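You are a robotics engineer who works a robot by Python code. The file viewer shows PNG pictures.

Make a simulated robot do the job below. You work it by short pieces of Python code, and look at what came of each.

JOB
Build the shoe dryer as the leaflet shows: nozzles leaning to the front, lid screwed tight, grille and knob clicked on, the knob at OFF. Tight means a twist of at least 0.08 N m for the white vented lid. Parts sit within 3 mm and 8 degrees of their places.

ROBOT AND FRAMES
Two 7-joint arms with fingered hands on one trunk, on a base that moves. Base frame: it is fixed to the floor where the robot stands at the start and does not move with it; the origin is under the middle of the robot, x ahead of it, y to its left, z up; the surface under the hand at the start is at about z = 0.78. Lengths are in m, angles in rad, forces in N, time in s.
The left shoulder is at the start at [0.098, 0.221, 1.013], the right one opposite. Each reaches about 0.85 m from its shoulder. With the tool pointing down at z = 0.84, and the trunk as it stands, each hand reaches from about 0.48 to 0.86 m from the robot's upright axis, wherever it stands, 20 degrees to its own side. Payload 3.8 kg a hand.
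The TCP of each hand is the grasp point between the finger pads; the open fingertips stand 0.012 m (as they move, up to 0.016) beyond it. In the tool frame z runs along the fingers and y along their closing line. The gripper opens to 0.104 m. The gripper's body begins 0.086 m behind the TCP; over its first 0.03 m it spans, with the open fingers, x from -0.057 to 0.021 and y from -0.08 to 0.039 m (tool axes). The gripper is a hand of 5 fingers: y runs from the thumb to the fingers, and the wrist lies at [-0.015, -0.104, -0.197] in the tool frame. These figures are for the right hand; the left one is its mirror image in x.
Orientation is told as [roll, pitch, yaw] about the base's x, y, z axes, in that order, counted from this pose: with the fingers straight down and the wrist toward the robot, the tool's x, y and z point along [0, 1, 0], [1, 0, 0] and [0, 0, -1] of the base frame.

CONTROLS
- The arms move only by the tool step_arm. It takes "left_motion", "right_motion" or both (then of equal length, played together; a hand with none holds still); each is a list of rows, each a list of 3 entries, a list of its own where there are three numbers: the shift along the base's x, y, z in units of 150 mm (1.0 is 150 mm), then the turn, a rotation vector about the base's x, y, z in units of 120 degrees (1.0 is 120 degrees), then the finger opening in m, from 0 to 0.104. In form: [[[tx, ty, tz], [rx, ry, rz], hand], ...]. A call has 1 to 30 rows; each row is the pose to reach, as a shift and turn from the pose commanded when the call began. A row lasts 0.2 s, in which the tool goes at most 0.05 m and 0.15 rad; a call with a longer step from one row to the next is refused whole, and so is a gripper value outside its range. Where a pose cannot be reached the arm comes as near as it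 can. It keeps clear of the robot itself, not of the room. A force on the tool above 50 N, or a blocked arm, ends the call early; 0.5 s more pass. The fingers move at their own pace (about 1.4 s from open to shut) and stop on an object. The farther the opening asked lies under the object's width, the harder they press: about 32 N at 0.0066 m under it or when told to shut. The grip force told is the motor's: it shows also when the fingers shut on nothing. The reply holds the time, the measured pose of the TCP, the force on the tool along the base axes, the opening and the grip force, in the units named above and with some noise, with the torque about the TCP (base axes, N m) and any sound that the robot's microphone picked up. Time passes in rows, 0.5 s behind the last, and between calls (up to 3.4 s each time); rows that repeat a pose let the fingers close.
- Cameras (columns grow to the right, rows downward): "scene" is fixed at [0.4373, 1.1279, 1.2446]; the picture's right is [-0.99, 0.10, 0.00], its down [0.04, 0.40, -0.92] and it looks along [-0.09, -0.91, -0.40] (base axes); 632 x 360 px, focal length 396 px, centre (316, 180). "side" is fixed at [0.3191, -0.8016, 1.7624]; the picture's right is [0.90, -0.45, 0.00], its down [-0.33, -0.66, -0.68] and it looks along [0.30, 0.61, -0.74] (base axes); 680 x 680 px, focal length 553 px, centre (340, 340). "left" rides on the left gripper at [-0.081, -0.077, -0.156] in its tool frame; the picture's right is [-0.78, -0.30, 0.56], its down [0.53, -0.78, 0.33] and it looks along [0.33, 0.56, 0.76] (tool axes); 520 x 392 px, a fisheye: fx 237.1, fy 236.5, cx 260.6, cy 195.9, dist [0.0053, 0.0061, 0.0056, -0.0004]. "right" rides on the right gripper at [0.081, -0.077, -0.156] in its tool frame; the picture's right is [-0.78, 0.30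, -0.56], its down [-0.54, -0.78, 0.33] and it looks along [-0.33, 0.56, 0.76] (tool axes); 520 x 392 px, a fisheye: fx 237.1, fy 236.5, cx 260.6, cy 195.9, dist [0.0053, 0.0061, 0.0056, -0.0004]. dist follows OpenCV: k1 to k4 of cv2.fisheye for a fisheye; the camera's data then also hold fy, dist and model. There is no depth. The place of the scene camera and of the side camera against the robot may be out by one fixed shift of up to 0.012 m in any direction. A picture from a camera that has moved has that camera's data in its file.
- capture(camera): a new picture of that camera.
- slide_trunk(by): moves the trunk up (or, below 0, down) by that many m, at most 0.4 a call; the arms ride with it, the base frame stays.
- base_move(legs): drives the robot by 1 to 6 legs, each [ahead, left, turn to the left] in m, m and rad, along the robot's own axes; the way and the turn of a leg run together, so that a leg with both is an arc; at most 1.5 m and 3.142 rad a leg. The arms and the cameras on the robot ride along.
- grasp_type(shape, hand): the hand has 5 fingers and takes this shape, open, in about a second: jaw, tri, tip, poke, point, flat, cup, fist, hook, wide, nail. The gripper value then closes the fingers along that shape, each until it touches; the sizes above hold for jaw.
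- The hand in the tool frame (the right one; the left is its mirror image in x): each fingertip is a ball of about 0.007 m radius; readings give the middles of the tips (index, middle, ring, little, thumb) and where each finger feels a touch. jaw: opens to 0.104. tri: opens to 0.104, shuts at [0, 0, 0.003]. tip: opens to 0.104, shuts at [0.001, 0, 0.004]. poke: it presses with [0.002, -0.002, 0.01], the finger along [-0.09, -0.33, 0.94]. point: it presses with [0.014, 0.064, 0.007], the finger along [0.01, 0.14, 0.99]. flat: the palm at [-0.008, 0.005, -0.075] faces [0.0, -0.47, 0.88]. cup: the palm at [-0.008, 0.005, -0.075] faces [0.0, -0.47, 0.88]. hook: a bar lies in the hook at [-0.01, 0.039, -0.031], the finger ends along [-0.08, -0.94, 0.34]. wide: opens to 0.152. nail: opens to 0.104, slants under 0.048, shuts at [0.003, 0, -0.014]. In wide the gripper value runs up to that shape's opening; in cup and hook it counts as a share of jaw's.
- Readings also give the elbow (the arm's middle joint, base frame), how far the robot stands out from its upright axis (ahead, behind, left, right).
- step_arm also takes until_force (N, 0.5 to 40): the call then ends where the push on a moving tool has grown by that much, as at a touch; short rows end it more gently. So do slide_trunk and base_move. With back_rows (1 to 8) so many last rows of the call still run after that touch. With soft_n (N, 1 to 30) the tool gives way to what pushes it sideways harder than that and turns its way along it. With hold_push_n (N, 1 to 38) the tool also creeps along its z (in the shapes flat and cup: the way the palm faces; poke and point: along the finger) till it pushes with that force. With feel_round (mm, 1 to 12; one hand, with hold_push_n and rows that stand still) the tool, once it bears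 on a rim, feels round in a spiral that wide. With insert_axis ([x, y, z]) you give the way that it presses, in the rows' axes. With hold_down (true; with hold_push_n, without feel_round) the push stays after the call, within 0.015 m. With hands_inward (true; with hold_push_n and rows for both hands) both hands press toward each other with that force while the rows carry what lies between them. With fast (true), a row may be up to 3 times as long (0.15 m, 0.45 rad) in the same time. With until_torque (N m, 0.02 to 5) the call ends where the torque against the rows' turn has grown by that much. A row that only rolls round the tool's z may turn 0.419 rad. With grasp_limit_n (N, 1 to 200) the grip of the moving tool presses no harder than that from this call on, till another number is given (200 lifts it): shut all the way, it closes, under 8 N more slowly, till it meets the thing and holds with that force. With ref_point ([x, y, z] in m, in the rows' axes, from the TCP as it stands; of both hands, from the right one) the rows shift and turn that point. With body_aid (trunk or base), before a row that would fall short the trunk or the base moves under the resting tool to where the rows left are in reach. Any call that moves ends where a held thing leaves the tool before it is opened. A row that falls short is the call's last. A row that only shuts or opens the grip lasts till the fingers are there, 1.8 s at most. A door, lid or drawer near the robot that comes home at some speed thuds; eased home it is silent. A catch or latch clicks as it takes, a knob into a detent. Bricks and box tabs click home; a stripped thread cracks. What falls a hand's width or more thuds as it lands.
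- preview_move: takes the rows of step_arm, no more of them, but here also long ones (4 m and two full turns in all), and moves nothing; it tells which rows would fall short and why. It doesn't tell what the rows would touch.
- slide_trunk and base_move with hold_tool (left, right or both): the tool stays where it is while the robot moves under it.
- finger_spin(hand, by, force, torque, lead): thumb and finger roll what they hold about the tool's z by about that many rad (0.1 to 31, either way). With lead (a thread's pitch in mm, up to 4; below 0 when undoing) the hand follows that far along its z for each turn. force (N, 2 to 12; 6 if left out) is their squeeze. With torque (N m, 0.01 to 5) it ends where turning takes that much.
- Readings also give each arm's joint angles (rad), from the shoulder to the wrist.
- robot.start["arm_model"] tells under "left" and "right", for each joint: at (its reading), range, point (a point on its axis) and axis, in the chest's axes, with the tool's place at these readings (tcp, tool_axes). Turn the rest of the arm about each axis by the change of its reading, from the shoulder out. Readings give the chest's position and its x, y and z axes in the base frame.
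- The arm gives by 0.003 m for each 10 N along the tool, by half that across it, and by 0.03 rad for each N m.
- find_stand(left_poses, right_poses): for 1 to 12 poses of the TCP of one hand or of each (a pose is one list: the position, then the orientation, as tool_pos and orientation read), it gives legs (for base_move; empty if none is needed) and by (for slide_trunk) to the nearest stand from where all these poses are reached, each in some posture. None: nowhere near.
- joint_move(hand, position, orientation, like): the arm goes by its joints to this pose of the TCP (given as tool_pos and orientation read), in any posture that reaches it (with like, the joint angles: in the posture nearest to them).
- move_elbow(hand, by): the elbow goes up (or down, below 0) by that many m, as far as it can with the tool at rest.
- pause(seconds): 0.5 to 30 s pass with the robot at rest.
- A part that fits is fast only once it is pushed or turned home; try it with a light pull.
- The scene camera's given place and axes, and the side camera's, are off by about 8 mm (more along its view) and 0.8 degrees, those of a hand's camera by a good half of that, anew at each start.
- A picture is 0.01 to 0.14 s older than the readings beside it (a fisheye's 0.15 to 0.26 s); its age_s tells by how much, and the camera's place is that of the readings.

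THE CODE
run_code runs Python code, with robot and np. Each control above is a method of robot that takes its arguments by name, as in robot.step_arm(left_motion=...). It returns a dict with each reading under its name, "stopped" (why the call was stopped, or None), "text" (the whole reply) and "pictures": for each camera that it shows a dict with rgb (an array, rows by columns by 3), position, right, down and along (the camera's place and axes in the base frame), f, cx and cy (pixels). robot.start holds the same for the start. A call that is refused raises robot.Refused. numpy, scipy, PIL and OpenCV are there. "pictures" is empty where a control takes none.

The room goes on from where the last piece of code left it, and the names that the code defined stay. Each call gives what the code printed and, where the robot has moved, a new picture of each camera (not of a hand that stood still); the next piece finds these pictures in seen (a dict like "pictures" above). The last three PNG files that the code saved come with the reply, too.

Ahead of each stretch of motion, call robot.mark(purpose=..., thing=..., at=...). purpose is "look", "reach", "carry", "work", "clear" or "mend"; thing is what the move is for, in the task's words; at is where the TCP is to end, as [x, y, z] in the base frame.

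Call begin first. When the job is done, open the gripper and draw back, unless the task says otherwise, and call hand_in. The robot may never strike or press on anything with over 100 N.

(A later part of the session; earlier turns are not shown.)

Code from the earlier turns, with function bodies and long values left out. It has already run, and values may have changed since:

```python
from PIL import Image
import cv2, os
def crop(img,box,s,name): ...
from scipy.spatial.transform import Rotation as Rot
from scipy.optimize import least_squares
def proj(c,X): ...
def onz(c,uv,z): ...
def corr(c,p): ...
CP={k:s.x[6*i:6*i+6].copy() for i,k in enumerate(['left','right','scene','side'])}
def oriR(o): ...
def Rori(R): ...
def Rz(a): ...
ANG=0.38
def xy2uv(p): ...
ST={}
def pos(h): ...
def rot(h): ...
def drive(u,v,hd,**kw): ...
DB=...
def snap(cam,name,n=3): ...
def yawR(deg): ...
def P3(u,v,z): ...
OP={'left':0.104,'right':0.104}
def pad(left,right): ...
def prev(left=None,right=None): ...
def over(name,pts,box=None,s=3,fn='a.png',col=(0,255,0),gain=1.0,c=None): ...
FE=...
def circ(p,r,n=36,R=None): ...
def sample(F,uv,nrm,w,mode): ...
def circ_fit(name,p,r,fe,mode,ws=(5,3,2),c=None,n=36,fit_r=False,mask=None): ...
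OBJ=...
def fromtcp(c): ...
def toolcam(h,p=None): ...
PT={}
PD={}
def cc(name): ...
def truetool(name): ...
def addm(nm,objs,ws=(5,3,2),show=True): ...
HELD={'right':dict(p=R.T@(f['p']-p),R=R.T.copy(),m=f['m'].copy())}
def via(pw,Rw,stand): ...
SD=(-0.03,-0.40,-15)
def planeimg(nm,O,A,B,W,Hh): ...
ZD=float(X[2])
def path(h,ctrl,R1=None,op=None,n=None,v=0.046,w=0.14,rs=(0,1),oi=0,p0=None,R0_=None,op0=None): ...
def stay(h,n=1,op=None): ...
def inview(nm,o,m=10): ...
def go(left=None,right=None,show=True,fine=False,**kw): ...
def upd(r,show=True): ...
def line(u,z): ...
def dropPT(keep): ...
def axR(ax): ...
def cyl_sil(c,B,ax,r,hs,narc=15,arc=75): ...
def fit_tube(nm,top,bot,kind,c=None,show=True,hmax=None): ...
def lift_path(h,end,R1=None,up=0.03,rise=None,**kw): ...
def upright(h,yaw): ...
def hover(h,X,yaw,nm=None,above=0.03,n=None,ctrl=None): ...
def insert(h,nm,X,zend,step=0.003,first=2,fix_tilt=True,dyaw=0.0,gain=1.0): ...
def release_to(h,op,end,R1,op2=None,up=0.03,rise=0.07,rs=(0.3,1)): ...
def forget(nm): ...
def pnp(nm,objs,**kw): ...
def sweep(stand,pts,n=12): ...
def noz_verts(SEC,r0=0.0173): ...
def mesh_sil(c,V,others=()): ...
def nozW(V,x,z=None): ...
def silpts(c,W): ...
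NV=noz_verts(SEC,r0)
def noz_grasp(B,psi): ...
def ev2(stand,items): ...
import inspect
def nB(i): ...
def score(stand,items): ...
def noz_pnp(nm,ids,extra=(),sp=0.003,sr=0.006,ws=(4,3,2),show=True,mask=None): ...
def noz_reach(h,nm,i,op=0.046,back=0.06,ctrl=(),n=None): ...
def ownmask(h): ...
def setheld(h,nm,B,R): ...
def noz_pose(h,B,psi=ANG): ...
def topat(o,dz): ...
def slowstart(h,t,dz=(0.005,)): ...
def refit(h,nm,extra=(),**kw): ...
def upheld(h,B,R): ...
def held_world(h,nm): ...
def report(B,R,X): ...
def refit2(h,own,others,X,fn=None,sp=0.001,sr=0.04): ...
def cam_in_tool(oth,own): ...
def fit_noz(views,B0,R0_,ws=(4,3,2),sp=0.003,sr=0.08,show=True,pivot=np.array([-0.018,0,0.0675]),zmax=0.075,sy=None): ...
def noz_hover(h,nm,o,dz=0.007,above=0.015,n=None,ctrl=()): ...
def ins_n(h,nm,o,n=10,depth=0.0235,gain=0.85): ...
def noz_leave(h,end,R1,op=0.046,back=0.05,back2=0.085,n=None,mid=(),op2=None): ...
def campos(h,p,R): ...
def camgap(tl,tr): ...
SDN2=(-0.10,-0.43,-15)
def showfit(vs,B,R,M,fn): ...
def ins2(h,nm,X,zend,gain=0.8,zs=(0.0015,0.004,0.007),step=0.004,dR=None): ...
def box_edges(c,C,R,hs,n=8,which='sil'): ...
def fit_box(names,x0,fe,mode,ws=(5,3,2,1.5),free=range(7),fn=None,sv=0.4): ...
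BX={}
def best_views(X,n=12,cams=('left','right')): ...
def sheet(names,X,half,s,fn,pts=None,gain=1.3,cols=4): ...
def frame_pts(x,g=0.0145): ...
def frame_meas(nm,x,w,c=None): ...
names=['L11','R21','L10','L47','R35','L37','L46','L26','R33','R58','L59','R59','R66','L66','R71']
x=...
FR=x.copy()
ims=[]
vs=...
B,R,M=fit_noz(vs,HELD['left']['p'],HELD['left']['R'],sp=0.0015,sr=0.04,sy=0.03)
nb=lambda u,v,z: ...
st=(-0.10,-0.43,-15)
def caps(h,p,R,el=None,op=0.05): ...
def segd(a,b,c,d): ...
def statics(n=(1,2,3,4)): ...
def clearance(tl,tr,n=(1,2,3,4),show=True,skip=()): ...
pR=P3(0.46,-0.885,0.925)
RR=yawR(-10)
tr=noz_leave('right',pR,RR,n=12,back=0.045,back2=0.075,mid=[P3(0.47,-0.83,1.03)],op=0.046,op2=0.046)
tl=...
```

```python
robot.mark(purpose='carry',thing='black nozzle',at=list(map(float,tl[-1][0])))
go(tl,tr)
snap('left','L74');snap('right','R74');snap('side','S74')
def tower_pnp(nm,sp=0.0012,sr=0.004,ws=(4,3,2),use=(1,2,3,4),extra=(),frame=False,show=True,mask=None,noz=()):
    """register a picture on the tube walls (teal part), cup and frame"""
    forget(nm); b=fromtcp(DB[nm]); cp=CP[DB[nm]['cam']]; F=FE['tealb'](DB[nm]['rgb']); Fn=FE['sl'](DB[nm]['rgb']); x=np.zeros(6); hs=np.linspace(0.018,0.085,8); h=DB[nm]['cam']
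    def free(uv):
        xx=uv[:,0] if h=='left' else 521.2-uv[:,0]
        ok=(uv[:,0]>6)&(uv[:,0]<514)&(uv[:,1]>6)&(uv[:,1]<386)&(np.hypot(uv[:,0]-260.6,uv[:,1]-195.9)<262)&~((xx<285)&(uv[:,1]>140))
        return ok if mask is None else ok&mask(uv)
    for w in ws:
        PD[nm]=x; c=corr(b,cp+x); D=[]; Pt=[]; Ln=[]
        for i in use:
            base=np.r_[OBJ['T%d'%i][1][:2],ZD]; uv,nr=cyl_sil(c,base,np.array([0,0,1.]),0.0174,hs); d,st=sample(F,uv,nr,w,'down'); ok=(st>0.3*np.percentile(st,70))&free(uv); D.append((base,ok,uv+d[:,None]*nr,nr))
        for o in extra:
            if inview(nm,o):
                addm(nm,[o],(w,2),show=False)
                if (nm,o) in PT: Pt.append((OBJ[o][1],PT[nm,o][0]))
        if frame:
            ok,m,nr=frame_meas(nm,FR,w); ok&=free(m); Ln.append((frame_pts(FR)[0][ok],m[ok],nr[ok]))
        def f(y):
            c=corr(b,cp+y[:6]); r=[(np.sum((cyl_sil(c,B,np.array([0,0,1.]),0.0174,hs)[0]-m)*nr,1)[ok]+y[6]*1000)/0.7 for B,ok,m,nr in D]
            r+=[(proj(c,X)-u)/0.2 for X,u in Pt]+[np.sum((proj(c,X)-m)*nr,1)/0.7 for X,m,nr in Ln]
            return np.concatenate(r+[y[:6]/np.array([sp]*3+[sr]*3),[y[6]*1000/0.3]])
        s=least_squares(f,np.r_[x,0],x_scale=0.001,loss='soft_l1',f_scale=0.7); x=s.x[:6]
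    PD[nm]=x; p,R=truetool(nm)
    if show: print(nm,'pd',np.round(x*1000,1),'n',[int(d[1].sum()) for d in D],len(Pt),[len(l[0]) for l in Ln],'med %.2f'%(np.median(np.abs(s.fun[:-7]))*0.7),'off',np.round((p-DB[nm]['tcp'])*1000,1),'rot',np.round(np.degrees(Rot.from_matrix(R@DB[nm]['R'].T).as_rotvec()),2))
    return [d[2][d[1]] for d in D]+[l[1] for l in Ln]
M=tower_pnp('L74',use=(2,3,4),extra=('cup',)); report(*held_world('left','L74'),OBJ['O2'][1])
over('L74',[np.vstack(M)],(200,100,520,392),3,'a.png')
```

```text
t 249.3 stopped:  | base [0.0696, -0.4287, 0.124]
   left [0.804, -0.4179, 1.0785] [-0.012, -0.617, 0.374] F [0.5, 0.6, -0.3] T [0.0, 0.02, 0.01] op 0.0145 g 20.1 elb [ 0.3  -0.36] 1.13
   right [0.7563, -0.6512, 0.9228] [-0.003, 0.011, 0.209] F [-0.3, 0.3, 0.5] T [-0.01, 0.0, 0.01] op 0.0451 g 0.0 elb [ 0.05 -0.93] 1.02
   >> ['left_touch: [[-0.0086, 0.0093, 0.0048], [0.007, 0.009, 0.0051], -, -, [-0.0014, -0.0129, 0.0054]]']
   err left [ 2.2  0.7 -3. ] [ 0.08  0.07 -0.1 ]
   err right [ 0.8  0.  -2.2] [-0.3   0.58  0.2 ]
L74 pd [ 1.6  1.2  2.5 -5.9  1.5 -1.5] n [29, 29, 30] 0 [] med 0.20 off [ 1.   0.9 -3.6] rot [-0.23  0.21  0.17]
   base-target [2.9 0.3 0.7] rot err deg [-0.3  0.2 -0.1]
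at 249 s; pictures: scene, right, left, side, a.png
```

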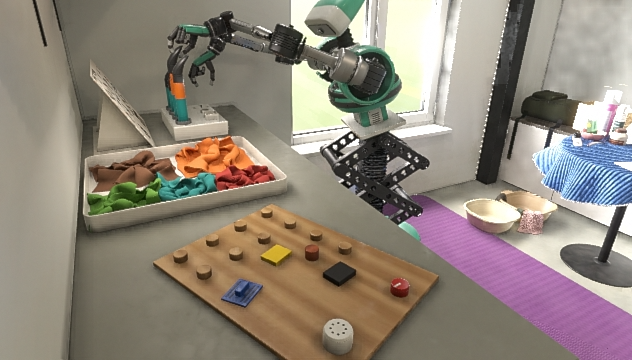

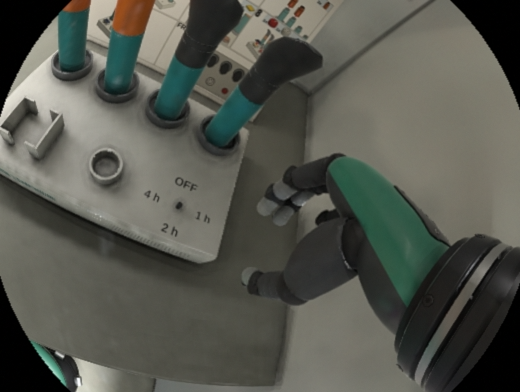

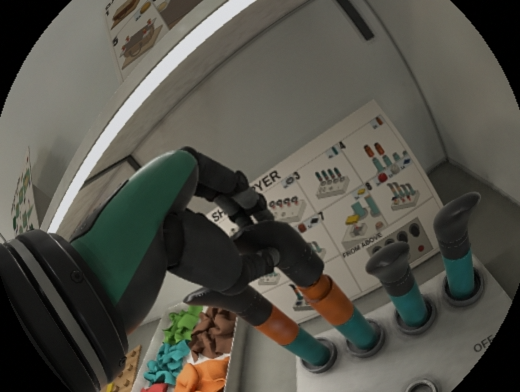

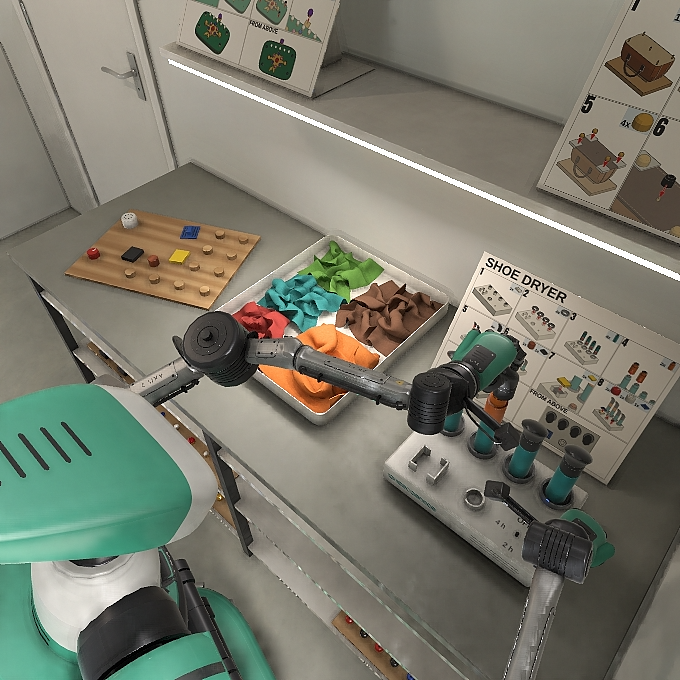

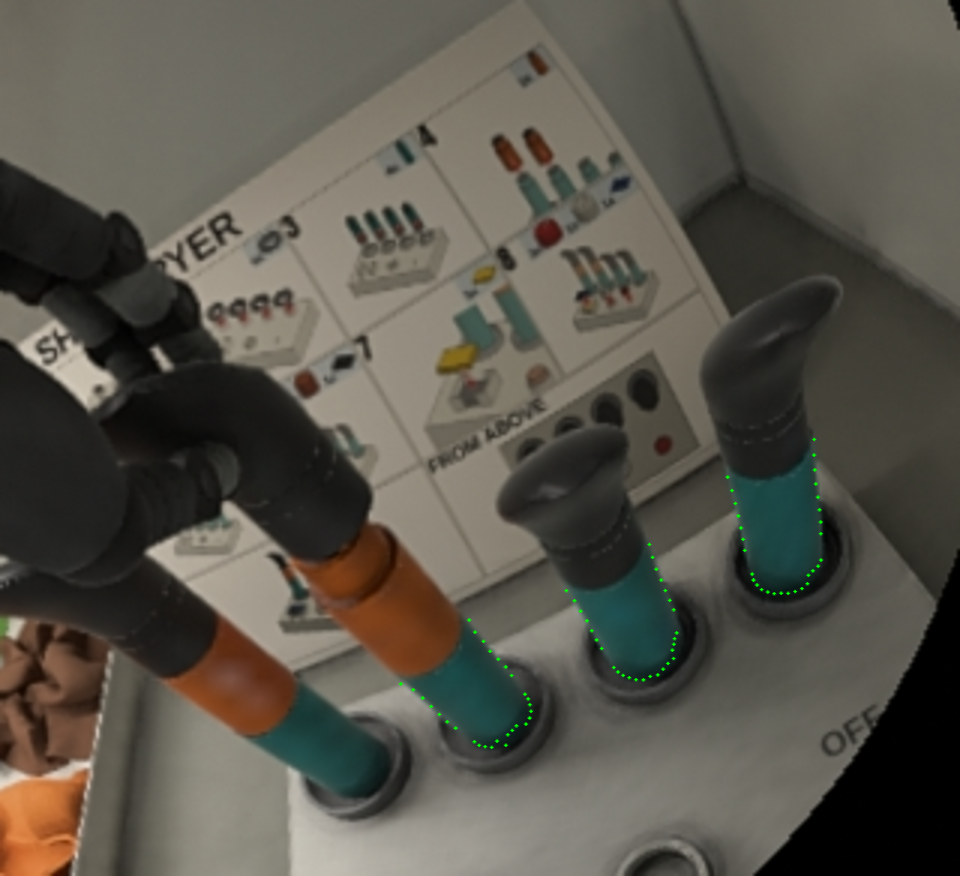

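```python
src=inspect.getsource(tower_pnp).replace("[1][:2],ZD]","[1][:2],ZTB]").replace("np.linspace(0.018,0.085,8)","np.linspace(0.014,0.08,8)")
exec(src)
for ZTB in(0.838,0.840,0.842):
    for nm,lm,use in(('L64',['O2','T3'],(1,2,3,4)),('L66',['O2','T3','cup'],(1,2,3,4)),('R66',['O2','T3','cup'],(1,2,3,4))):
        tower_pnp(nm,use=use,show=False); a=truetool(nm)[0]; pnp(nm,lm,show=False); print(ZTB,nm,np.round((a-truetool(nm)[0])*1000,1))
ZTB=0.840
M=tower_pnp('L74',use=(2,3,4),extra=('cup',)); report(*held_world('left','L74'),OBJ['O2'][1])
over('L74',[np.vstack(M),circ(OBJ['O2'][1]-[0,0,0.0195],0.0174)[0],silpts(toolcam('left'),NV@HELD['left']['R'].T+HELD['left']['p'])],(230,200,400,370),6,'a.png',gain=1.4)
```

```text
0.838 L64 [0.4 0.2 0.2]
0.838 L66 [-0.7  0.1 -1. ]
0.838 R66 [-0.1 -0.  -0.8]
0.84 L64 [0.3 0.2 1.4]
0.84 L66 [-0.9 -0.1  0.3]
0.84 R66 [-0.4 -0.2  0.6]
0.842 L64 [0.1 0.4 2.8]
0.842 L66 [-1.2 -0.2  1.8]
0.842 R66 [-0.6 -0.4  2.1]
L74 pd [-0.5 -0.5  0.2 -0.4 -1.7 -3.2] n [29, 30, 31] 0 [] med 0.20 off [0.1 0.5 0.7] rot [-0.08 -0.13  0.14]
   base-target [2.4 0.1 5.1] rot err deg [-0.1 -0.1 -0.1]
at 249 s; pictures: a.png
```

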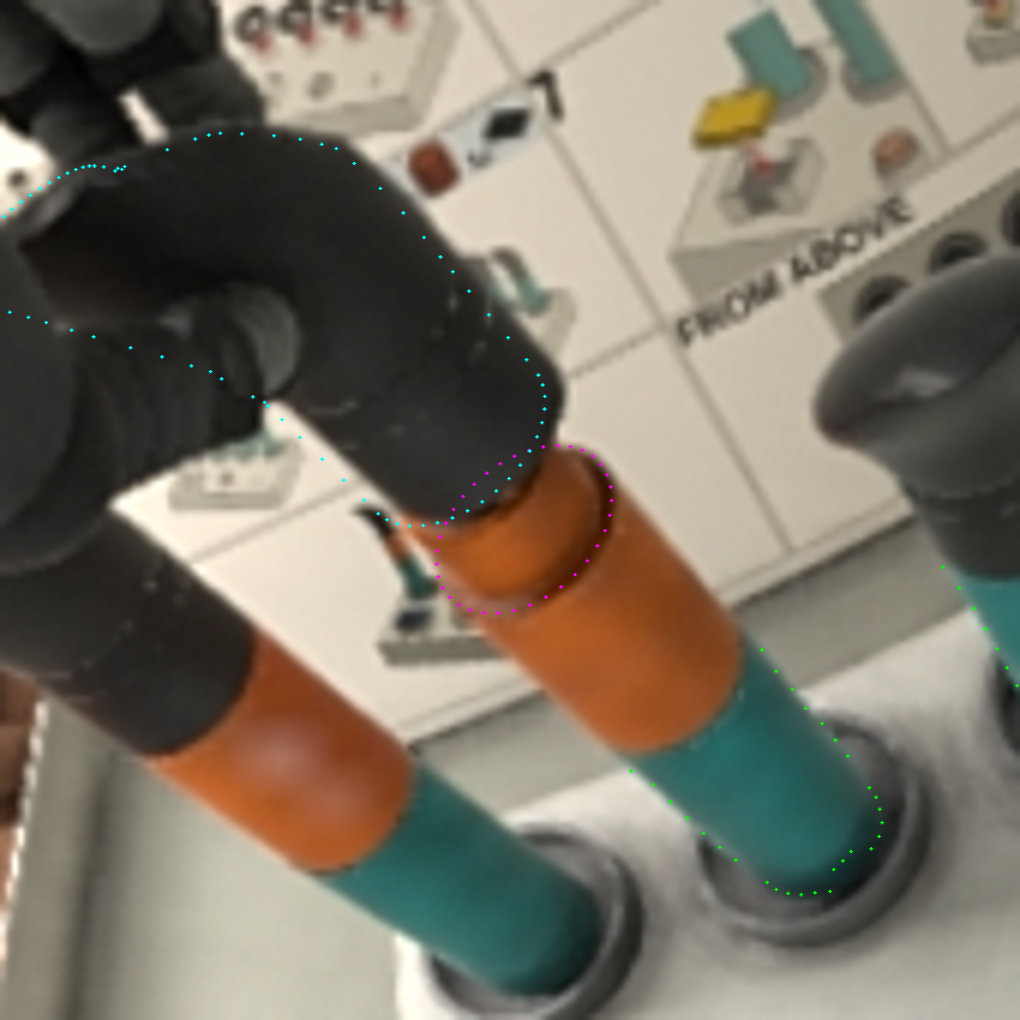

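```python
ZTB=0.839; tower_pnp('L74',use=(2,3,4))
snap('left','L74b'); snap('scene','C74'); tower_pnp('L74b',use=(2,3,4))
for nm in('L72','L74','L74b'):
    vs=[(nm,toolcam('left'),ownmask('left'))]
    B,R,M=fit_noz(vs,HELD['left']['p'],HELD['left']['R'],ws=(6,4,3,2),sp=0.0015,sr=0.06,sy=0.03)
ims=[over(nm,[silpts(toolcam('left'),NV@R.T+B)],(200,180,340,310),5,None,gain=2.2) for nm in('L72','L74','L74b')]
Image.fromarray(np.hstack(ims)).save('a.png')
p,Rt=truetool('L74b'); report(p+Rt@B,Rt@R,OBJ['O2'][1])
W=NV@(Rt@R).T+p+Rt@B; u0=proj(cc('S74'),OBJ['O2'][1]); over('S74',[silpts(cc('S74'),W)],(u0[0]-50,u0[1]-70,u0[0]+50,u0[1]+40),8,'b.png',gain=1.6)
u0=proj(cc('C74'),OBJ['O2'][1]); over('C74',[silpts(cc('C74'),W)],(u0[0]-40,u0[1]-50,u0[0]+40,u0[1]+30),10,'c.png',gain=1.3)
print(ST['left_fingertips'])
```

```text
L74 pd [-0.2 -0.2  0.4 -0.8 -1.2 -2.7] n [29, 30, 31] 0 [] med 0.20 off [0.2 0.5 0.1] rot [-0.09 -0.09  0.12]
L74b pd [-0.2 -0.3  0.4 -0.5 -0.7 -2. ] n [29, 31, 31] 0 [] med 0.24 off [0.3 0.4 0.2] rot [-0.07 -0.06  0.08]
n [31] med 0.08 dB [-0.3 -0.1 -0.1] dpiv [ 0.   0.1 -0. ] drot(noz) [-0.3  0.2  0.2] sd [0.7 0.8 1.4 0.9 0.9 1.4] shift [[-0.0, -0.0]]
n [26] med 0.13 dB [-3.6 -0.6 -0.2] dpiv [-1.3  0.2  0.1] drot(noz) [-1.9  0.7 -0.2] sd [0.8 0.9 1.4 1.  1.1 1.5] shift [[0.0, -0.0]]
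n [26] med 0.13 dB [-3.6 -0.6 -0.2] dpiv [-1.3  0.2  0.1] drot(noz) [-1.9  0.7 -0.2] sd [0.8 0.9 1.4 1.  1.1 1.5] shift [[0.0, -0.0]]
   base-target [ 3.3 -3.5  4.4] rot err deg [-2.1 -0.1 -0.4]
[[-0.0091, 0.0126, 0.0037], [0.0084, 0.0136, 0.0035], [0.025, -0.0042, -0.0667], [0.0377, -0.0043, -0.0705], [-0.0015, -0.0178, 0.0025]]
at 249 s; pictures: b.png, c.png
```

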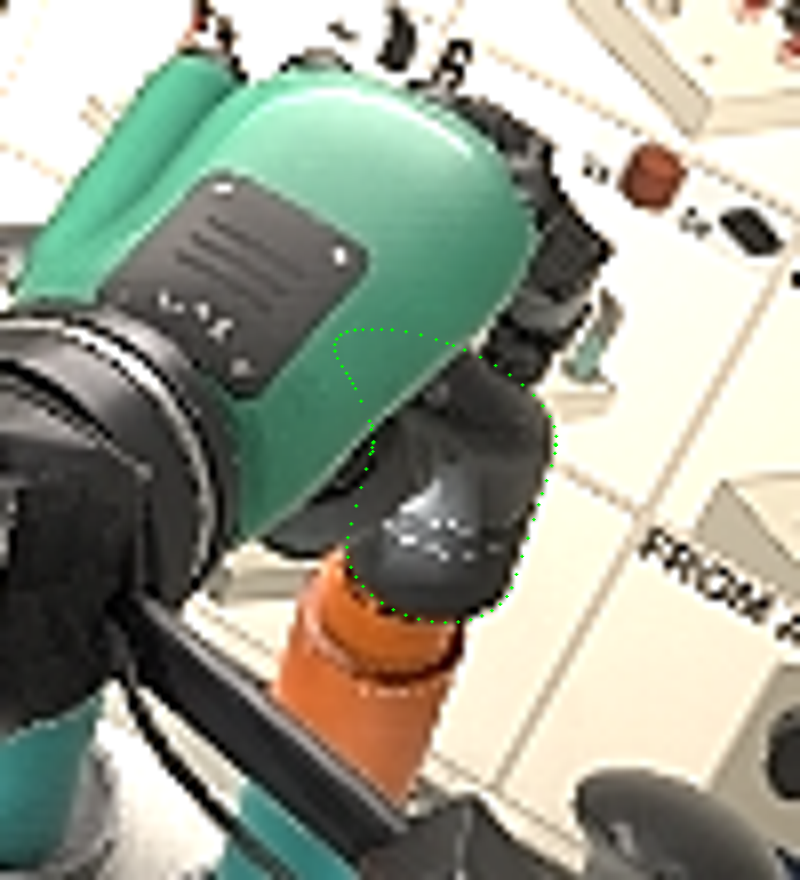

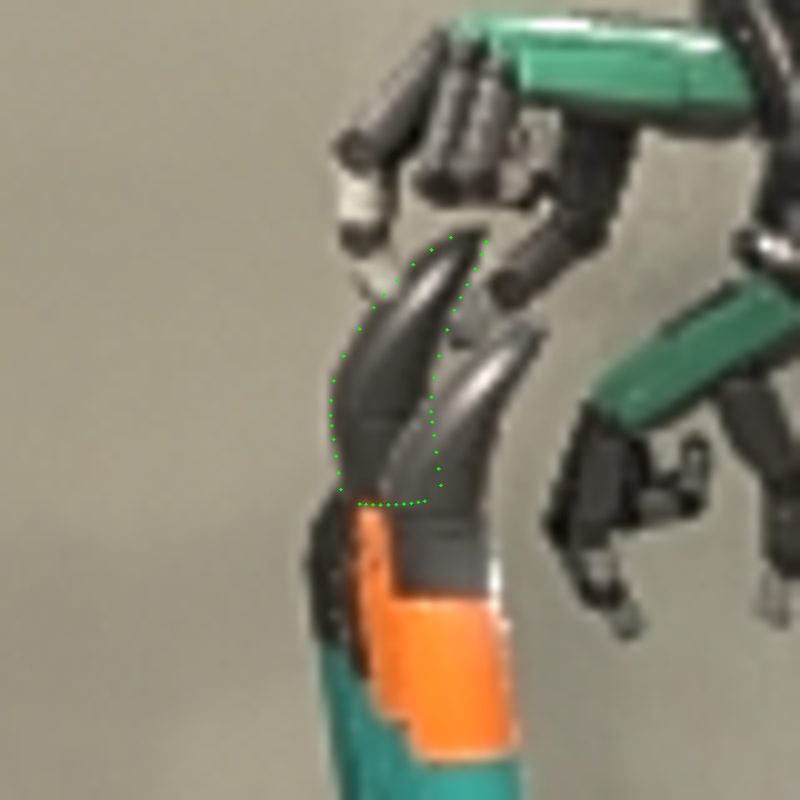

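```python
upheld('left',B,R); Bw,Rw=held_world('left','L74b'); dR=Rz(ANG)@Rw.T
tl=ins2('left','L74b',OBJ['O2'][1],OBJ['O2'][1][2]-0.0235,gain=0.85,zs=(0.0003,0.0015,0.0035,0.006),dR=dR)
robot.mark(purpose='work',thing='black nozzle',at=list(map(float,tl[-1][0])))
z0=pos('left')[2]; r=go(tl,None,fine=True,until_force=8); print('down',z0-pos('left')[2])
snap('left','L75'); tower_pnp('L75',use=(2,3,4)); report(*held_world('left','L75'),OBJ['O2'][1])
over('L75',[silpts(toolcam('left'),NV@HELD['left']['R'].T+HELD['left']['p'])],(200,130,520,392),3,'a.png',gain=1.5)
```

```text
offset [-2.8  3.  -3.8] drop 0.0279
t 251.7 stopped:  | base [0.0696, -0.4287, 0.124]
   left [0.7992, -0.4164, 1.0544] [0.028, -0.633, 0.361] F [0.2, -0.8, 4.0] T [0.02, -0.05, -0.01] op 0.0139 g 19.7 elb [ 0.3  -0.35] 1.12
   right [0.7565, -0.6509, 0.923] [-0.003, 0.009, 0.209] F [0.0, 1.0, -0.3] T [0.01, 0.01, 0.05] op 0.0451 g 0.0 elb [ 0.05 -0.94] 1.02
   >> ['left_touch: [[-0.0081, 0.0089, 0.0042], [0.0057, 0.0092, 0.007], -, -, [-0.0015, -0.0121, 0.0042]]']
   err left [-2.1  1.2  4. ] [-0.03 -0.29  0.16]
down 0.02410000000000001
L75 pd [ 0.3 -1.  -0.3  0.8  4.2 -1.4] n [31, 31, 31] 0 [] med 0.21 off [ 0.9 -1.3  0.1] rot [-0.19  0.   -0.18]
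   base-target [ -0.8  -1.3 -19.5] rot err deg [-0.2 -0.2 -0.1]
at 252 s; pictures: scene, left, side, a.png
```

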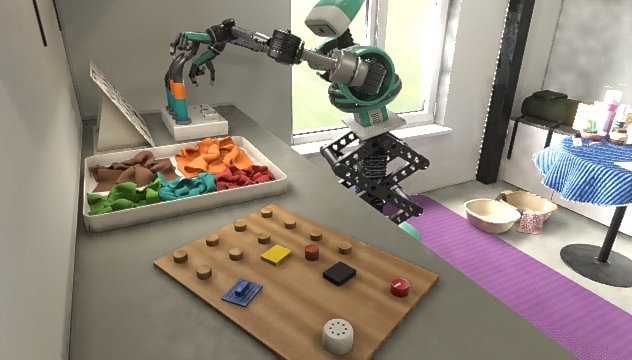

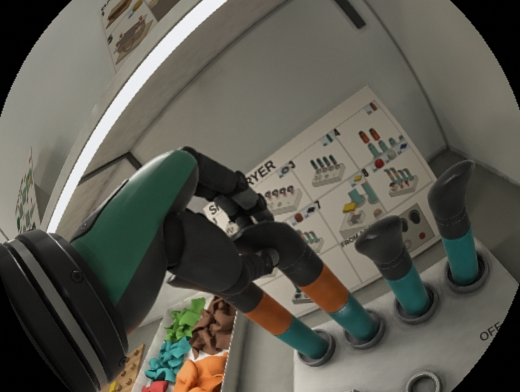

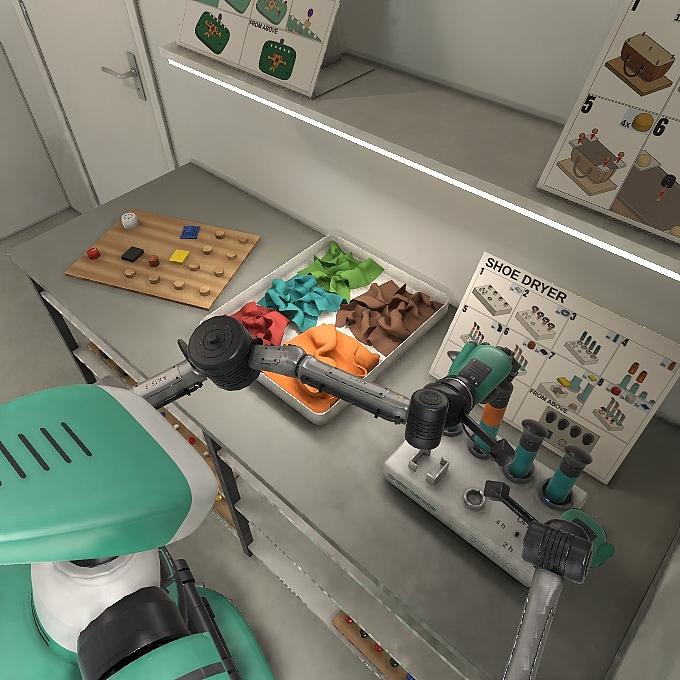

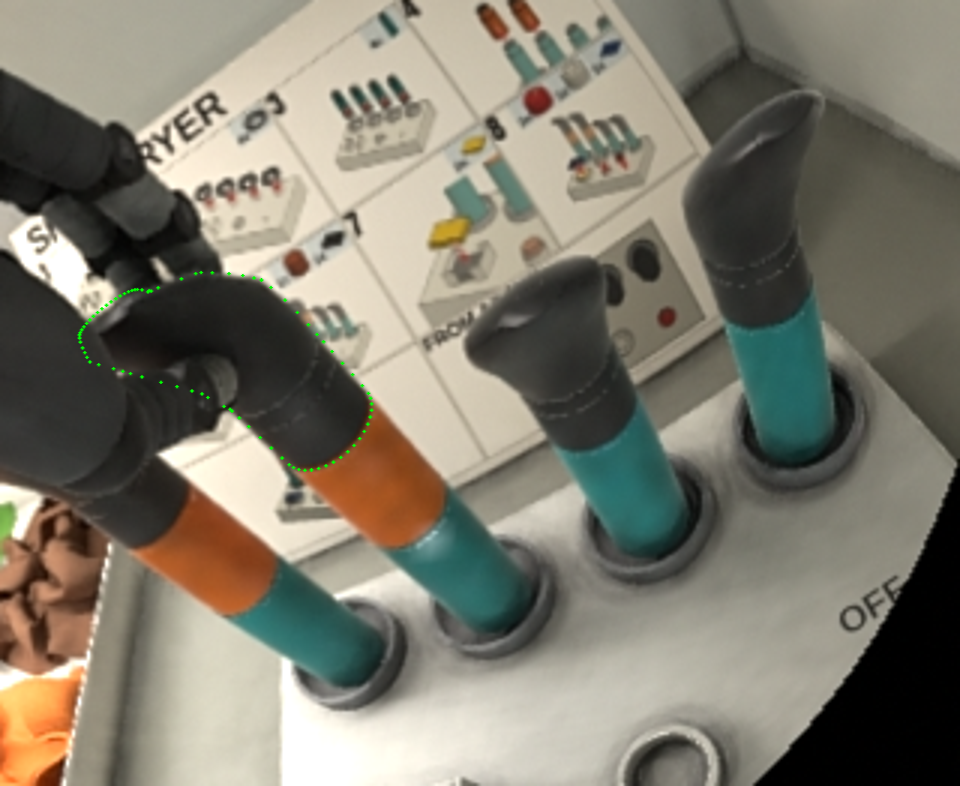

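```python
BX['yel'][3:]=[0.02,0.025,0.792,0.800]; BX['blk'][3:]=[0.02,0.025,0.792,0.802]
def absR(a): return oriR([0,0,a])
Kn=OBJ['knob'][1]; Li=OBJ['lid'][1]; Pe=OBJ['pel'][1]
itA=[('blk','left',np.r_[BX['blk'][:2],0.804],absR(BX['blk'][2])),('blkU','left',np.r_[BX['blk'][:2],0.90],absR(BX['blk'][2])),('pel','right',Pe+[0,0,0.0],yawR(0)),('pelU','right',Pe+[0,0,0.1],yawR(0))]
itB=[('yel','left',np.r_[BX['yel'][:2],0.804],absR(BX['yel'][2])),('knob','right',Kn,yawR(10))]
itC=[('gr','left',np.r_[BX['gr'][:2],0.81],absR(BX['gr'][2])),('lid','right',Li,yawR(0))]
for its in(itA,itB,itC):
    res=[]
    for u in(-0.05,-0.12):
        for v in(0.2,0.3,0.4,0.5):
            for hd in(-15,0,15):
                o=score((u,v,hd),its); res.append((min(x[0] for x in o),u,v,hd,[float(round(x[0],2)) for x in o]))
    res.sort(reverse=True)
    for r in res[:7]: print(np.round(r[0],2),r[1:])
    ev2(res[0][1:4],its)
itD=[('frame','left',np.r_[FR[:2],0.847],yawR(0)),('frameU','left',np.r_[FR[:2],0.92],yawR(0)),('cup','right',OBJ['cup'][1]+[0,0,0.01],yawR(-10)),('knob','right',np.array([0.764,-0.58,0.85]),yawR(-10))]
for s in(SD,SDN2,(-0.07,-0.45,-15)): ev2(s,itD)
```

```text
0.76 (-0.05, 0.5, -15, [0.76, 0.79, 0.77, 0.76])
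0.7 (-0.12, 0.4, 0, [0.78, 0.73, 0.78, 0.7])
0.67 (-0.12, 0.3, 0, [0.79, 0.67, 0.73, 0.69])
0.62 (-0.12, 0.5, -15, [0.88, 0.76, 0.72, 0.62])
0.61 (-0.05, 0.3, 0, [0.8, 0.72, 0.71, 0.61])
0.61 (-0.05, 0.4, -15, [0.61, 0.64, 0.72, 0.72])
0.57 (-0.05, 0.4, 0, [0.87, 0.76, 0.57, 0.61])
stand (-0.05, 0.5, -15)
 blk    left  err 0.000 margin 0.76 elbow uv [0.37 0.79] z 0.95 q [ 1.57  0.69 -1.22  1.75  1.35 -1.11  0.02]
 blkU   left  err 0.000 margin 0.79 elbow uv [0.38 0.78] z 1.00 q [ 1.81  0.68 -1.23  1.71  1.52 -1.22  0.04]
 pel    right err 0.000 margin 0.77 elbow uv [0.2  0.06] z 1.03 q [ 1.98  0.59 -1.69  1.74 -2.05  1.11 -2.11]
 pelU   right err 0.000 margin 0.76 elbow uv [0.2  0.06] z 1.07 q [ 2.12  0.58 -1.59  1.7  -1.86  1.25 -2.22]
0.56 (-0.05, 0.5, -15, [0.64, 0.56])
0.48 (-0.05, 0.4, 0, [0.48, 0.53])
0.41 (-0.05, 0.2, 15, [0.51, 0.41])
0.39 (-0.05, 0.3, 0, [0.77, 0.39])
0.39 (-0.05, 0.4, -15, [0.9, 0.39])
0.39 (-0.12, 0.5, -15, [0.39, 0.63])
0.37 (-0.12, 0.3, 0, [0.51, 0.37])
stand (-0.05, 0.5, -15)
 yel    left  err 0.000 margin 0.64 elbow uv [0.39 0.65] z 0.96 q [ 1.68  0.24 -1.26  1.13  1.26 -1.07  0.02]
 knob   right err 0.000 margin 0.56 elbow uv [0.25 0.12] z 1.06 q [ 2.05  0.32 -1.74  1.95 -2.1   1.2  -1.79]
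0.36 (-0.05, 0.4, 0, [0.36, 0.38])
0.27 (-0.05, 0.5, -15, [0.65, 0.27])
-1 (-0.05, 0.5, 15, [-1.0, 0.68])
-1 (-0.05, 0.5, 0, [-1.0, 0.71])
-1 (-0.05, 0.4, 15, [-1.0, 0.68])
-1 (-0.05, 0.4, -15, [0.9, -1.0])
-1 (-0.05, 0.3, 15, [-1.0, 0.48])
stand (-0.05, 0.4, 0)
 gr     left  err 0.000 margin 0.36 elbow uv [0.34 0.58] z 0.99 q [ 1.77 -0.04 -1.21  0.53  1.44 -1.05 -0.4 ]
 lid    right err 0.000 margin 0.38 elbow uv [0.34 0.21] z 1.05 q [ 2.01 -0.02 -1.75  1.16 -2.    1.24 -1.84]
stand (-0.03, -0.4, -15)
 frame  left  err 0.000 margin 0.46 elbow uv [ 0.4  -0.29] z 1.07 q [ 2.11  0.09 -1.71  1.52  1.16 -1.54  1.72]
 frameU left  err 0.000 margin 0.43 elbow uv [ 0.39 -0.29] z 1.12 q [ 2.26  0.08 -1.68  1.47  1.3  -1.58  1.64]
 cup    right err 0.000 margin 0.56 elbow uv [ 0.12 -0.91] z 1.03 q [ 1.96  1.02 -1.54  1.95 -2.    1.23 -2.22]
 knob   right err 0.000 margin 0.52 elbow uv [ 0.08 -0.92] z 1.01 q [ 1.88  1.17 -1.46  1.85 -1.93  1.14 -2.48]
stand (-0.1, -0.43, -15)
 frame  left  err 0.000 margin 0.51 elbow uv [ 0.34 -0.29] z 1.05 q [ 2.03  0.18 -1.65  1.42  1.07 -1.49  1.53]
 frameU left  err 0.000 margin 0.47 elbow uv [ 0.33 -0.3 ] z 1.10 q [ 2.18  0.17 -1.64  1.36  1.22 -1.54  1.45]
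 cup    right err 0.000 margin 0.77 elbow uv [ 0.12 -0.9 ] z 1.04 q [ 2.01  0.76 -1.62  1.67 -1.97  1.17 -2.23]
 knob   right err 0.000 margin 0.55 elbow uv [ 0.08 -0.93] z 1.03 q [ 1.96  0.92 -1.57  1.6  -1.92  1.1  -2.45]
stand (-0.07, -0.45, -15)
 frame  left  err 0.000 margin 0.49 elbow uv [ 0.37 -0.29] z 1.06 q [ 2.08  0.26 -1.7   1.6   1.11 -1.52  1.63]
 frameU left  err 0.000 margin 0.45 elbow uv [ 0.36 -0.29] z 1.11 q [ 2.23  0.25 -1.67  1.55  1.26 -1.56  1.55]
 cup    right err 0.000 margin 0.70 elbow uv [ 0.13 -0.93] z 1.04 q [ 2.02  0.81 -1.61  1.82 -2.    1.22 -2.13]
 knob   right err 0.000 margin 0.64 elbow uv [ 0.09 -0.96] z 1.02 q [ 1.95  0.98 -1.55  1.77 -1.96  1.15 -2.36]
at 252 s; pictures: none, as the robot has not moved
```

```python
print('bin',np.round(xy2uv(onz(cc('L60'),(145,373),0.3)),2),np.round(xy2uv(onz(cc('L60'),(180,388),0.0)),2))
SB=(-0.05,0.47,-15)
preB=(np.r_[BX['blk'][:2],0.915],absR(BX['blk'][2])); pL,RL=via(*preB,SB); print(xy2uv(pL),pL[2],Rori(RL))
tl=noz_leave('left',pL,RL,n=19,back=0.045,back2=0.08,mid=[P3(0.46,-0.60,1.08)],op=0.046,op2=0.046)
p0=pos('left')+[0,0,0.003]; z=rot('left')[:,2]
tl=[(p0,rot('left'),0.046)]+path('left',[p0-0.045*z,p0-0.08*z,P3(0.46,-0.60,1.09),pL],RL,0.046,rs=(0.2,1),op0=0.046,p0=p0)
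print(len(tl)); clearance(tl,None); prev(tl)
for a in tl: print(np.round(xy2uv(a[0]),3),round(a[0][2],3),np.round(Rori(a[1]),2))
print(np.round(sweep(SB,[pos('right'),pL]),3))
```

```text
bin [-0.02  1.97] [0.01 1.93]
[ 0.4757 -0.507 ] 0.915 [ 0.      0.     -0.8561]
21
clear arms 0.016 (0, 'cam', 'cam') [15, 17, 23, 35, 52, 70, 92, 119, 143, 157, 167, 181, 195, 209, 220, 230, 238, 243, 246, 248, 248]
clear left 0.003 (2, 'thumb', 'noz2+1') [4, 4, 3, 5, 23, 34, 40, 45, 42, 45, 50, 53, 64, 76, 82, 88, 92, 96, 97, 97, 97]
clear right 0.067 (0, 'knuck', 'noz4-1') [66, 66, 66, 66, 66, 66, 66, 66, 66, 66, 66, 66, 66, 66, 66, 66, 66, 66, 66, 66, 66]
preview 21 every row is in reach
left fingertips at the last pose, as now bent (base frame): [[0.634, -0.311, 0.908], [0.647, -0.3, 0.908], [0.649, -0.276, 0.978], [0.657, -0.268, 0.983], [0.62, -0.282, 0.909]]
[ 0.588 -0.683] 1.057 [ 0.03 -0.63  0.36]
[ 0.586 -0.683] 1.06 [ 0.03 -0.63  0.36]
[ 0.579 -0.683] 1.069 [ 0.03 -0.63  0.36]
[ 0.568 -0.684] 1.084 [ 0.03 -0.63  0.36]
[ 0.553 -0.684] 1.105 [ 0.03 -0.63  0.36]
[ 0.531 -0.672] 1.114 [ 0.05 -0.61  0.3 ]
[ 0.51  -0.652] 1.109 [ 0.08 -0.55  0.16]
[ 0.492 -0.632] 1.1 [ 0.1  -0.48  0.04]
[ 0.481 -0.612] 1.081 [ 0.12 -0.42 -0.09]
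[ 0.475 -0.594] 1.059 [ 0.12 -0.35 -0.2 ]
[ 0.472 -0.577] 1.035 [ 0.12 -0.29 -0.32]
[ 0.471 -0.561] 1.01 [ 0.1  -0.22 -0.43]
[ 0.471 -0.547] 0.987 [ 0.09 -0.16 -0.54]
[ 0.472 -0.536] 0.968 [ 0.07 -0.12 -0.62]
[ 0.473 -0.527] 0.951 [ 0.05 -0.08 -0.69]
[ 0.474 -0.52 ] 0.938 [ 0.03 -0.05 -0.75]
[ 0.475 -0.514] 0.929 [ 0.02 -0.03 -0.79]
[ 0.475 -0.511] 0.922 [ 0.01 -0.01 -0.83]
[ 0.475 -0.508] 0.918 [ 0.   -0.01 -0.84]
[ 0.476 -0.507] 0.915 [ 0.   -0.   -0.85]
[ 0.476 -0.507] 0.915 [ 0.   -0.   -0.86]
[[ 0.461 -0.885  0.476 -0.507]
 [ 0.465 -0.804  0.479 -0.426]
 [ 0.468 -0.723  0.483 -0.345]
 [ 0.472 -0.642  0.487 -0.264]
 [ 0.476 -0.561  0.491 -0.183]
 [ 0.479 -0.48   0.495 -0.102]
 [ 0.483 -0.399  0.499 -0.021]
 [ 0.487 -0.318  0.503  0.06 ]
 [ 0.491 -0.237  0.507  0.141]
 [ 0.495 -0.156  0.511  0.222]
 [ 0.499 -0.075  0.515  0.303]
 [ 0.503  0.006  0.52   0.384]]
at 252 s; pictures: scene, side
```

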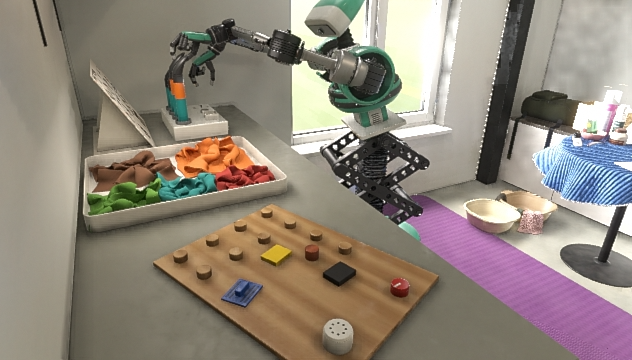

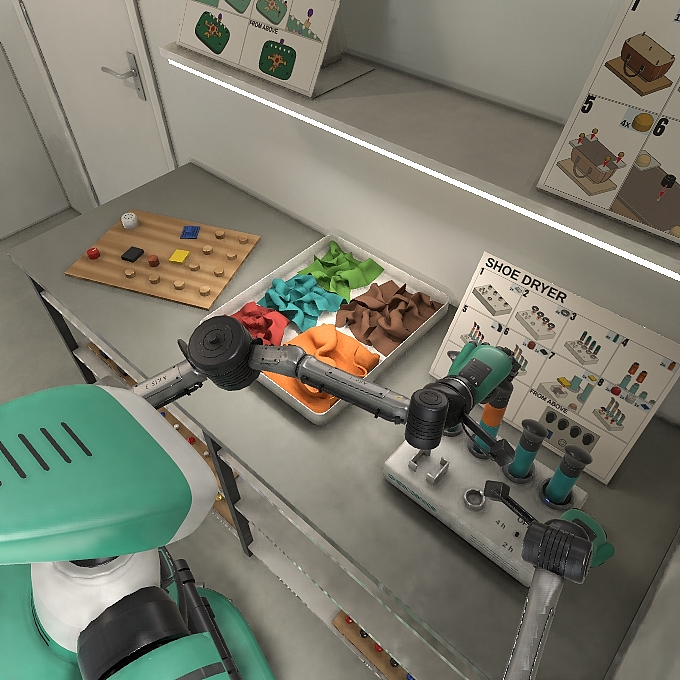

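```python
tl=stay('left',1,0.046)+path('left',[p0-0.045*z,p0-0.08*z,P3(0.46,-0.60,1.09),pL],RL,0.046,rs=(0.2,1),op0=0.046,p0=p0,n=19,w=0.148)
robot.mark(purpose='clear',thing='black nozzle',at=list(map(float,pL)))
try:
    go(tl)
except robot.Refused as e:
    print('refused',e)
    tl=stay('left',1,0.046)+path('left',[p0-0.045*z,p0-0.08*z,P3(0.46,-0.60,1.09),pL],RL,0.046,rs=(0.2,1),op0=0.046,p0=p0); go(tl)
snap('left','L76');snap('side','S76');snap('scene','C76');snap('right','R76')
print(ST['left_joint angles'])
crop(DB['S76']['rgb'],(380,300,640,600),3.5,'a.png'); crop(DB['L76']['rgb'],(0,0,520,392),2,'b.png')
```

```text
t 257.9 stopped:  | base [0.0696, -0.4287, 0.124]
   left [0.6324, -0.2949, 0.913] [0.001, 0.002, -0.857] F [-1.0, 0.1, -0.1] T [0.02, 0.02, 0.01] op 0.0463 g 0.0 elb [ 0.32 -0.12] 1.03
   right [0.7576, -0.6524, 0.9239] [-0.003, 0.011, 0.209] F [0.1, 1.5, -0.6] T [-0.03, 0.01, 0.02] op 0.0451 g 0.1 elb [ 0.05 -0.93] 1.02
   err left [ 2.6 -0.5 -2. ] [ 0.12  0.03 -0.05]
[1.89, 0.775, -1.344, 1.733, 1.632, -1.162, -0.014]
at 258 s; pictures: scene, left, side, a.png, b.png
```

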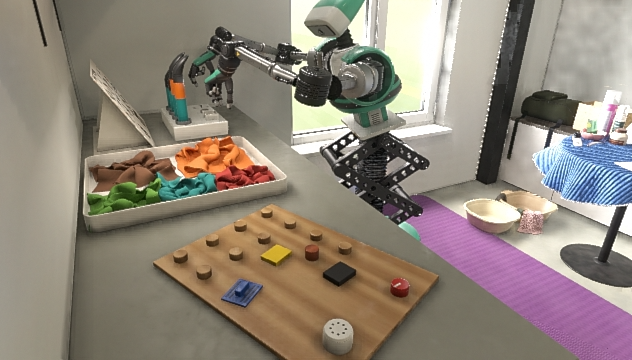

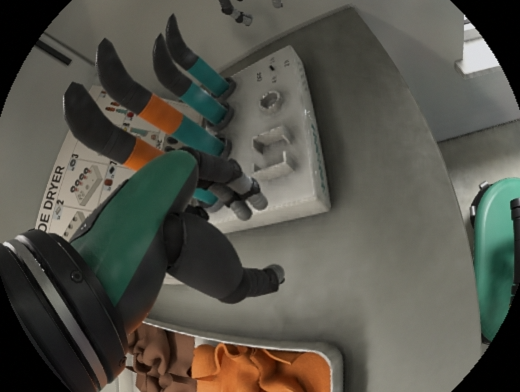

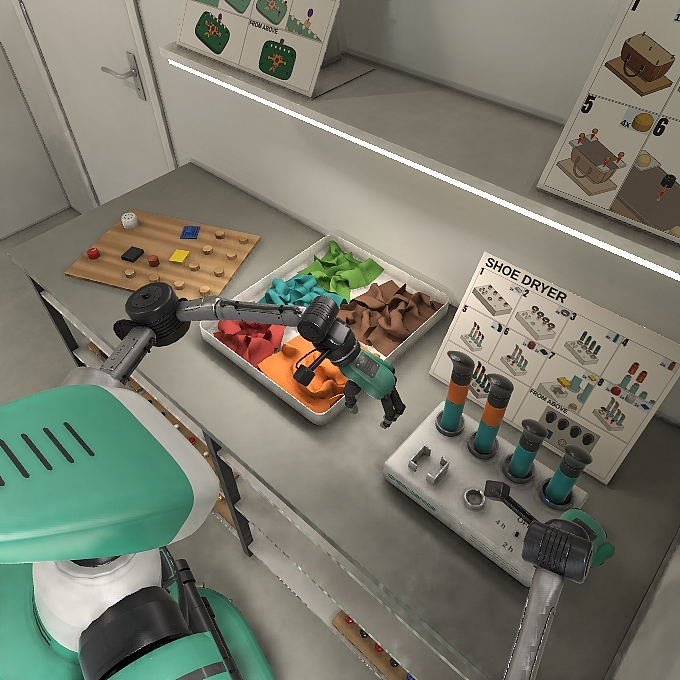

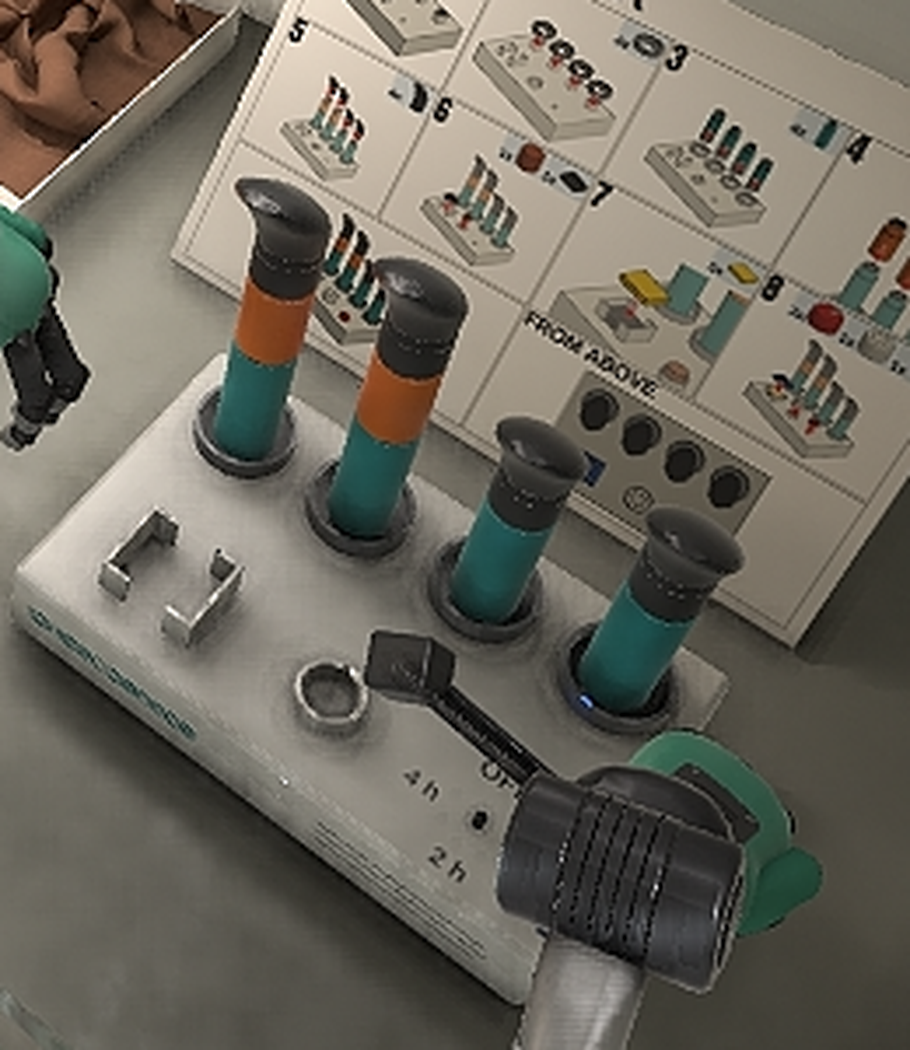

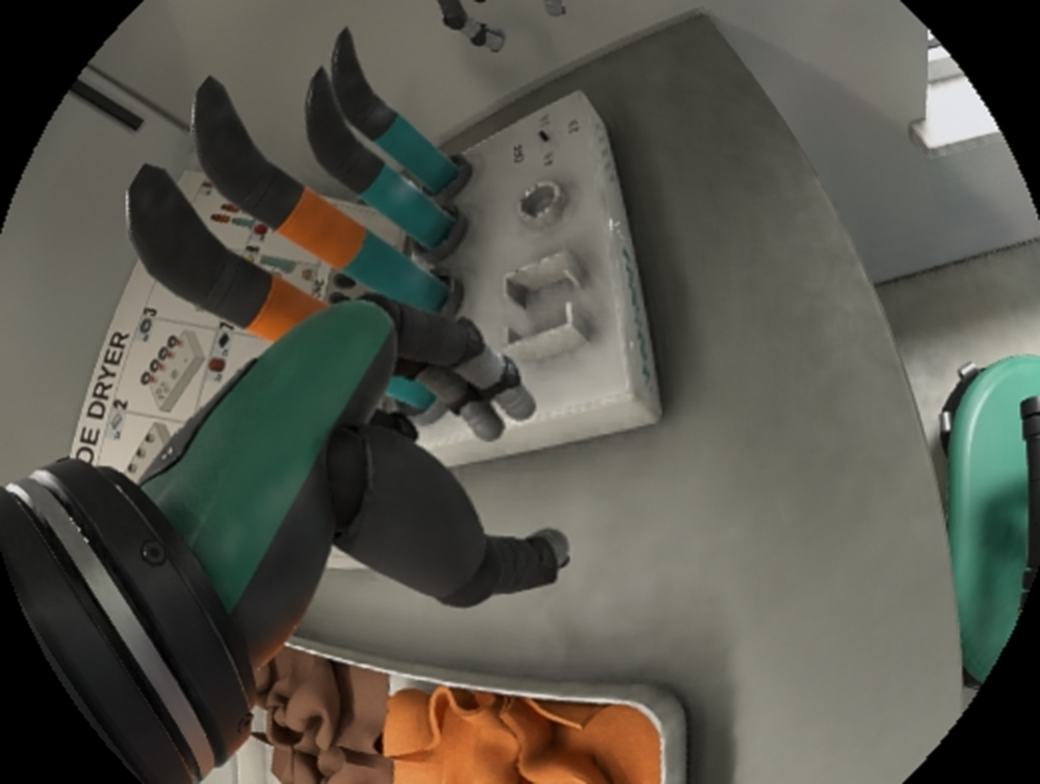

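```python
tower_pnp('L76',use=(2,3,4),extra=('cup',),frame=True); tower_pnp('R76',extra=('cup',),frame=True)
for o in('O1','O2','T3','T4'):
    B,R,M=fit_noz([(n_,cc(n_),None) for n_ in('L76','S76')],topat(o,-0.0192),Rz(ANG),zmax=1,sp=0.001,sr=0.02,sy=0.15,show=False); report(B,R,OBJ[o][1])
robot.mark(purpose='reach',thing='black pad',at=list(map(float,preB[0])))
r=upd(robot.grasp_type(shape='tip',hand='left')); OP['left']=0.104; print(ST['left_fingertips'])
drive(*SB)
snap('left','L77');snap('right','R77');snap('scene','C77')
crop(DB['L77']['rgb'],(0,0,520,392),2,'a.png')
```

```text
L76 pd [-6.9 -2.4  0.  -9.5 21.8 -7.8] n [10, 31, 31] 1 [8] med 0.26 off [1.9 0.1 1.9] rot [0.02 1.41 0.23]
R76 pd [-0.6 -0.6 -0.8 -3.5 -0.5 -0.9] n [28, 25, 30, 31] 1 [22] med 0.19 off [-0.9  0.6  0.4] rot [-0.1   0.17 -0.06]
   base-target [  3.3  -0.8 -21.5] rot err deg [-0.5 -0.9 -0.8]
   base-target [  2.9   0.  -22.5] rot err deg [-0.2 -0.1 -0. ]
   base-target [  0.5   0.3 -23.2] rot err deg [-0.2  0.1 -0. ]
   base-target [  0.6   0.2 -21.3] rot err deg [-0.1 -0.   0.6]
t 258.8 stopped:  | base [0.0696, -0.4287, 0.124]
   left [0.6325, -0.295, 0.913] [0.001, 0.002, -0.857] F [-0.2, 0.0, 0.7] T [-0.01, 0.02, -0.03] op 0.102 g 0.1 elb [ 0.32 -0.12] 1.03
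   right [0.7577, -0.6525, 0.9237] [-0.003, 0.011, 0.209] F [-0.9, -0.1, 0.6] T [-0.05, -0.03, 0.01] op 0.0451 g 0.0 elb [ 0.05 -0.93] 1.02
[[-0.0014, 0.0576, 0.0027], [0.0094, -0.0039, -0.0431], [0.0255, -0.0085, -0.0541], [0.0361, -0.0076, -0.0622], [0.0004, -0.0588, 0.0018]]
leg [-0.186   0.8755] -0.0057993877991494025 goal [-0.2208  0.4179] 0.1182006122008506
t 263.7 stopped:  | base [-0.2113, 0.4064, 0.113]
   left [0.348, 0.5378, 0.9132] [0.002, 0.0, -0.866] F [0.0, 0.6, -0.2] T [-0.03, 0.0, -0.01] op 0.1032 g 0.0 elb [0.37 0.76] 1.04
   right [0.4685, 0.1805, 0.9236] [-0.005, 0.01, 0.2] F [-0.7, 0.5, 1.0] T [0.01, 0.01, -0.01] op 0.0451 g 0.0 elb [ 0.09 -0.05] 1.02
at 264 s; pictures: scene, right, left, side, a.png
```

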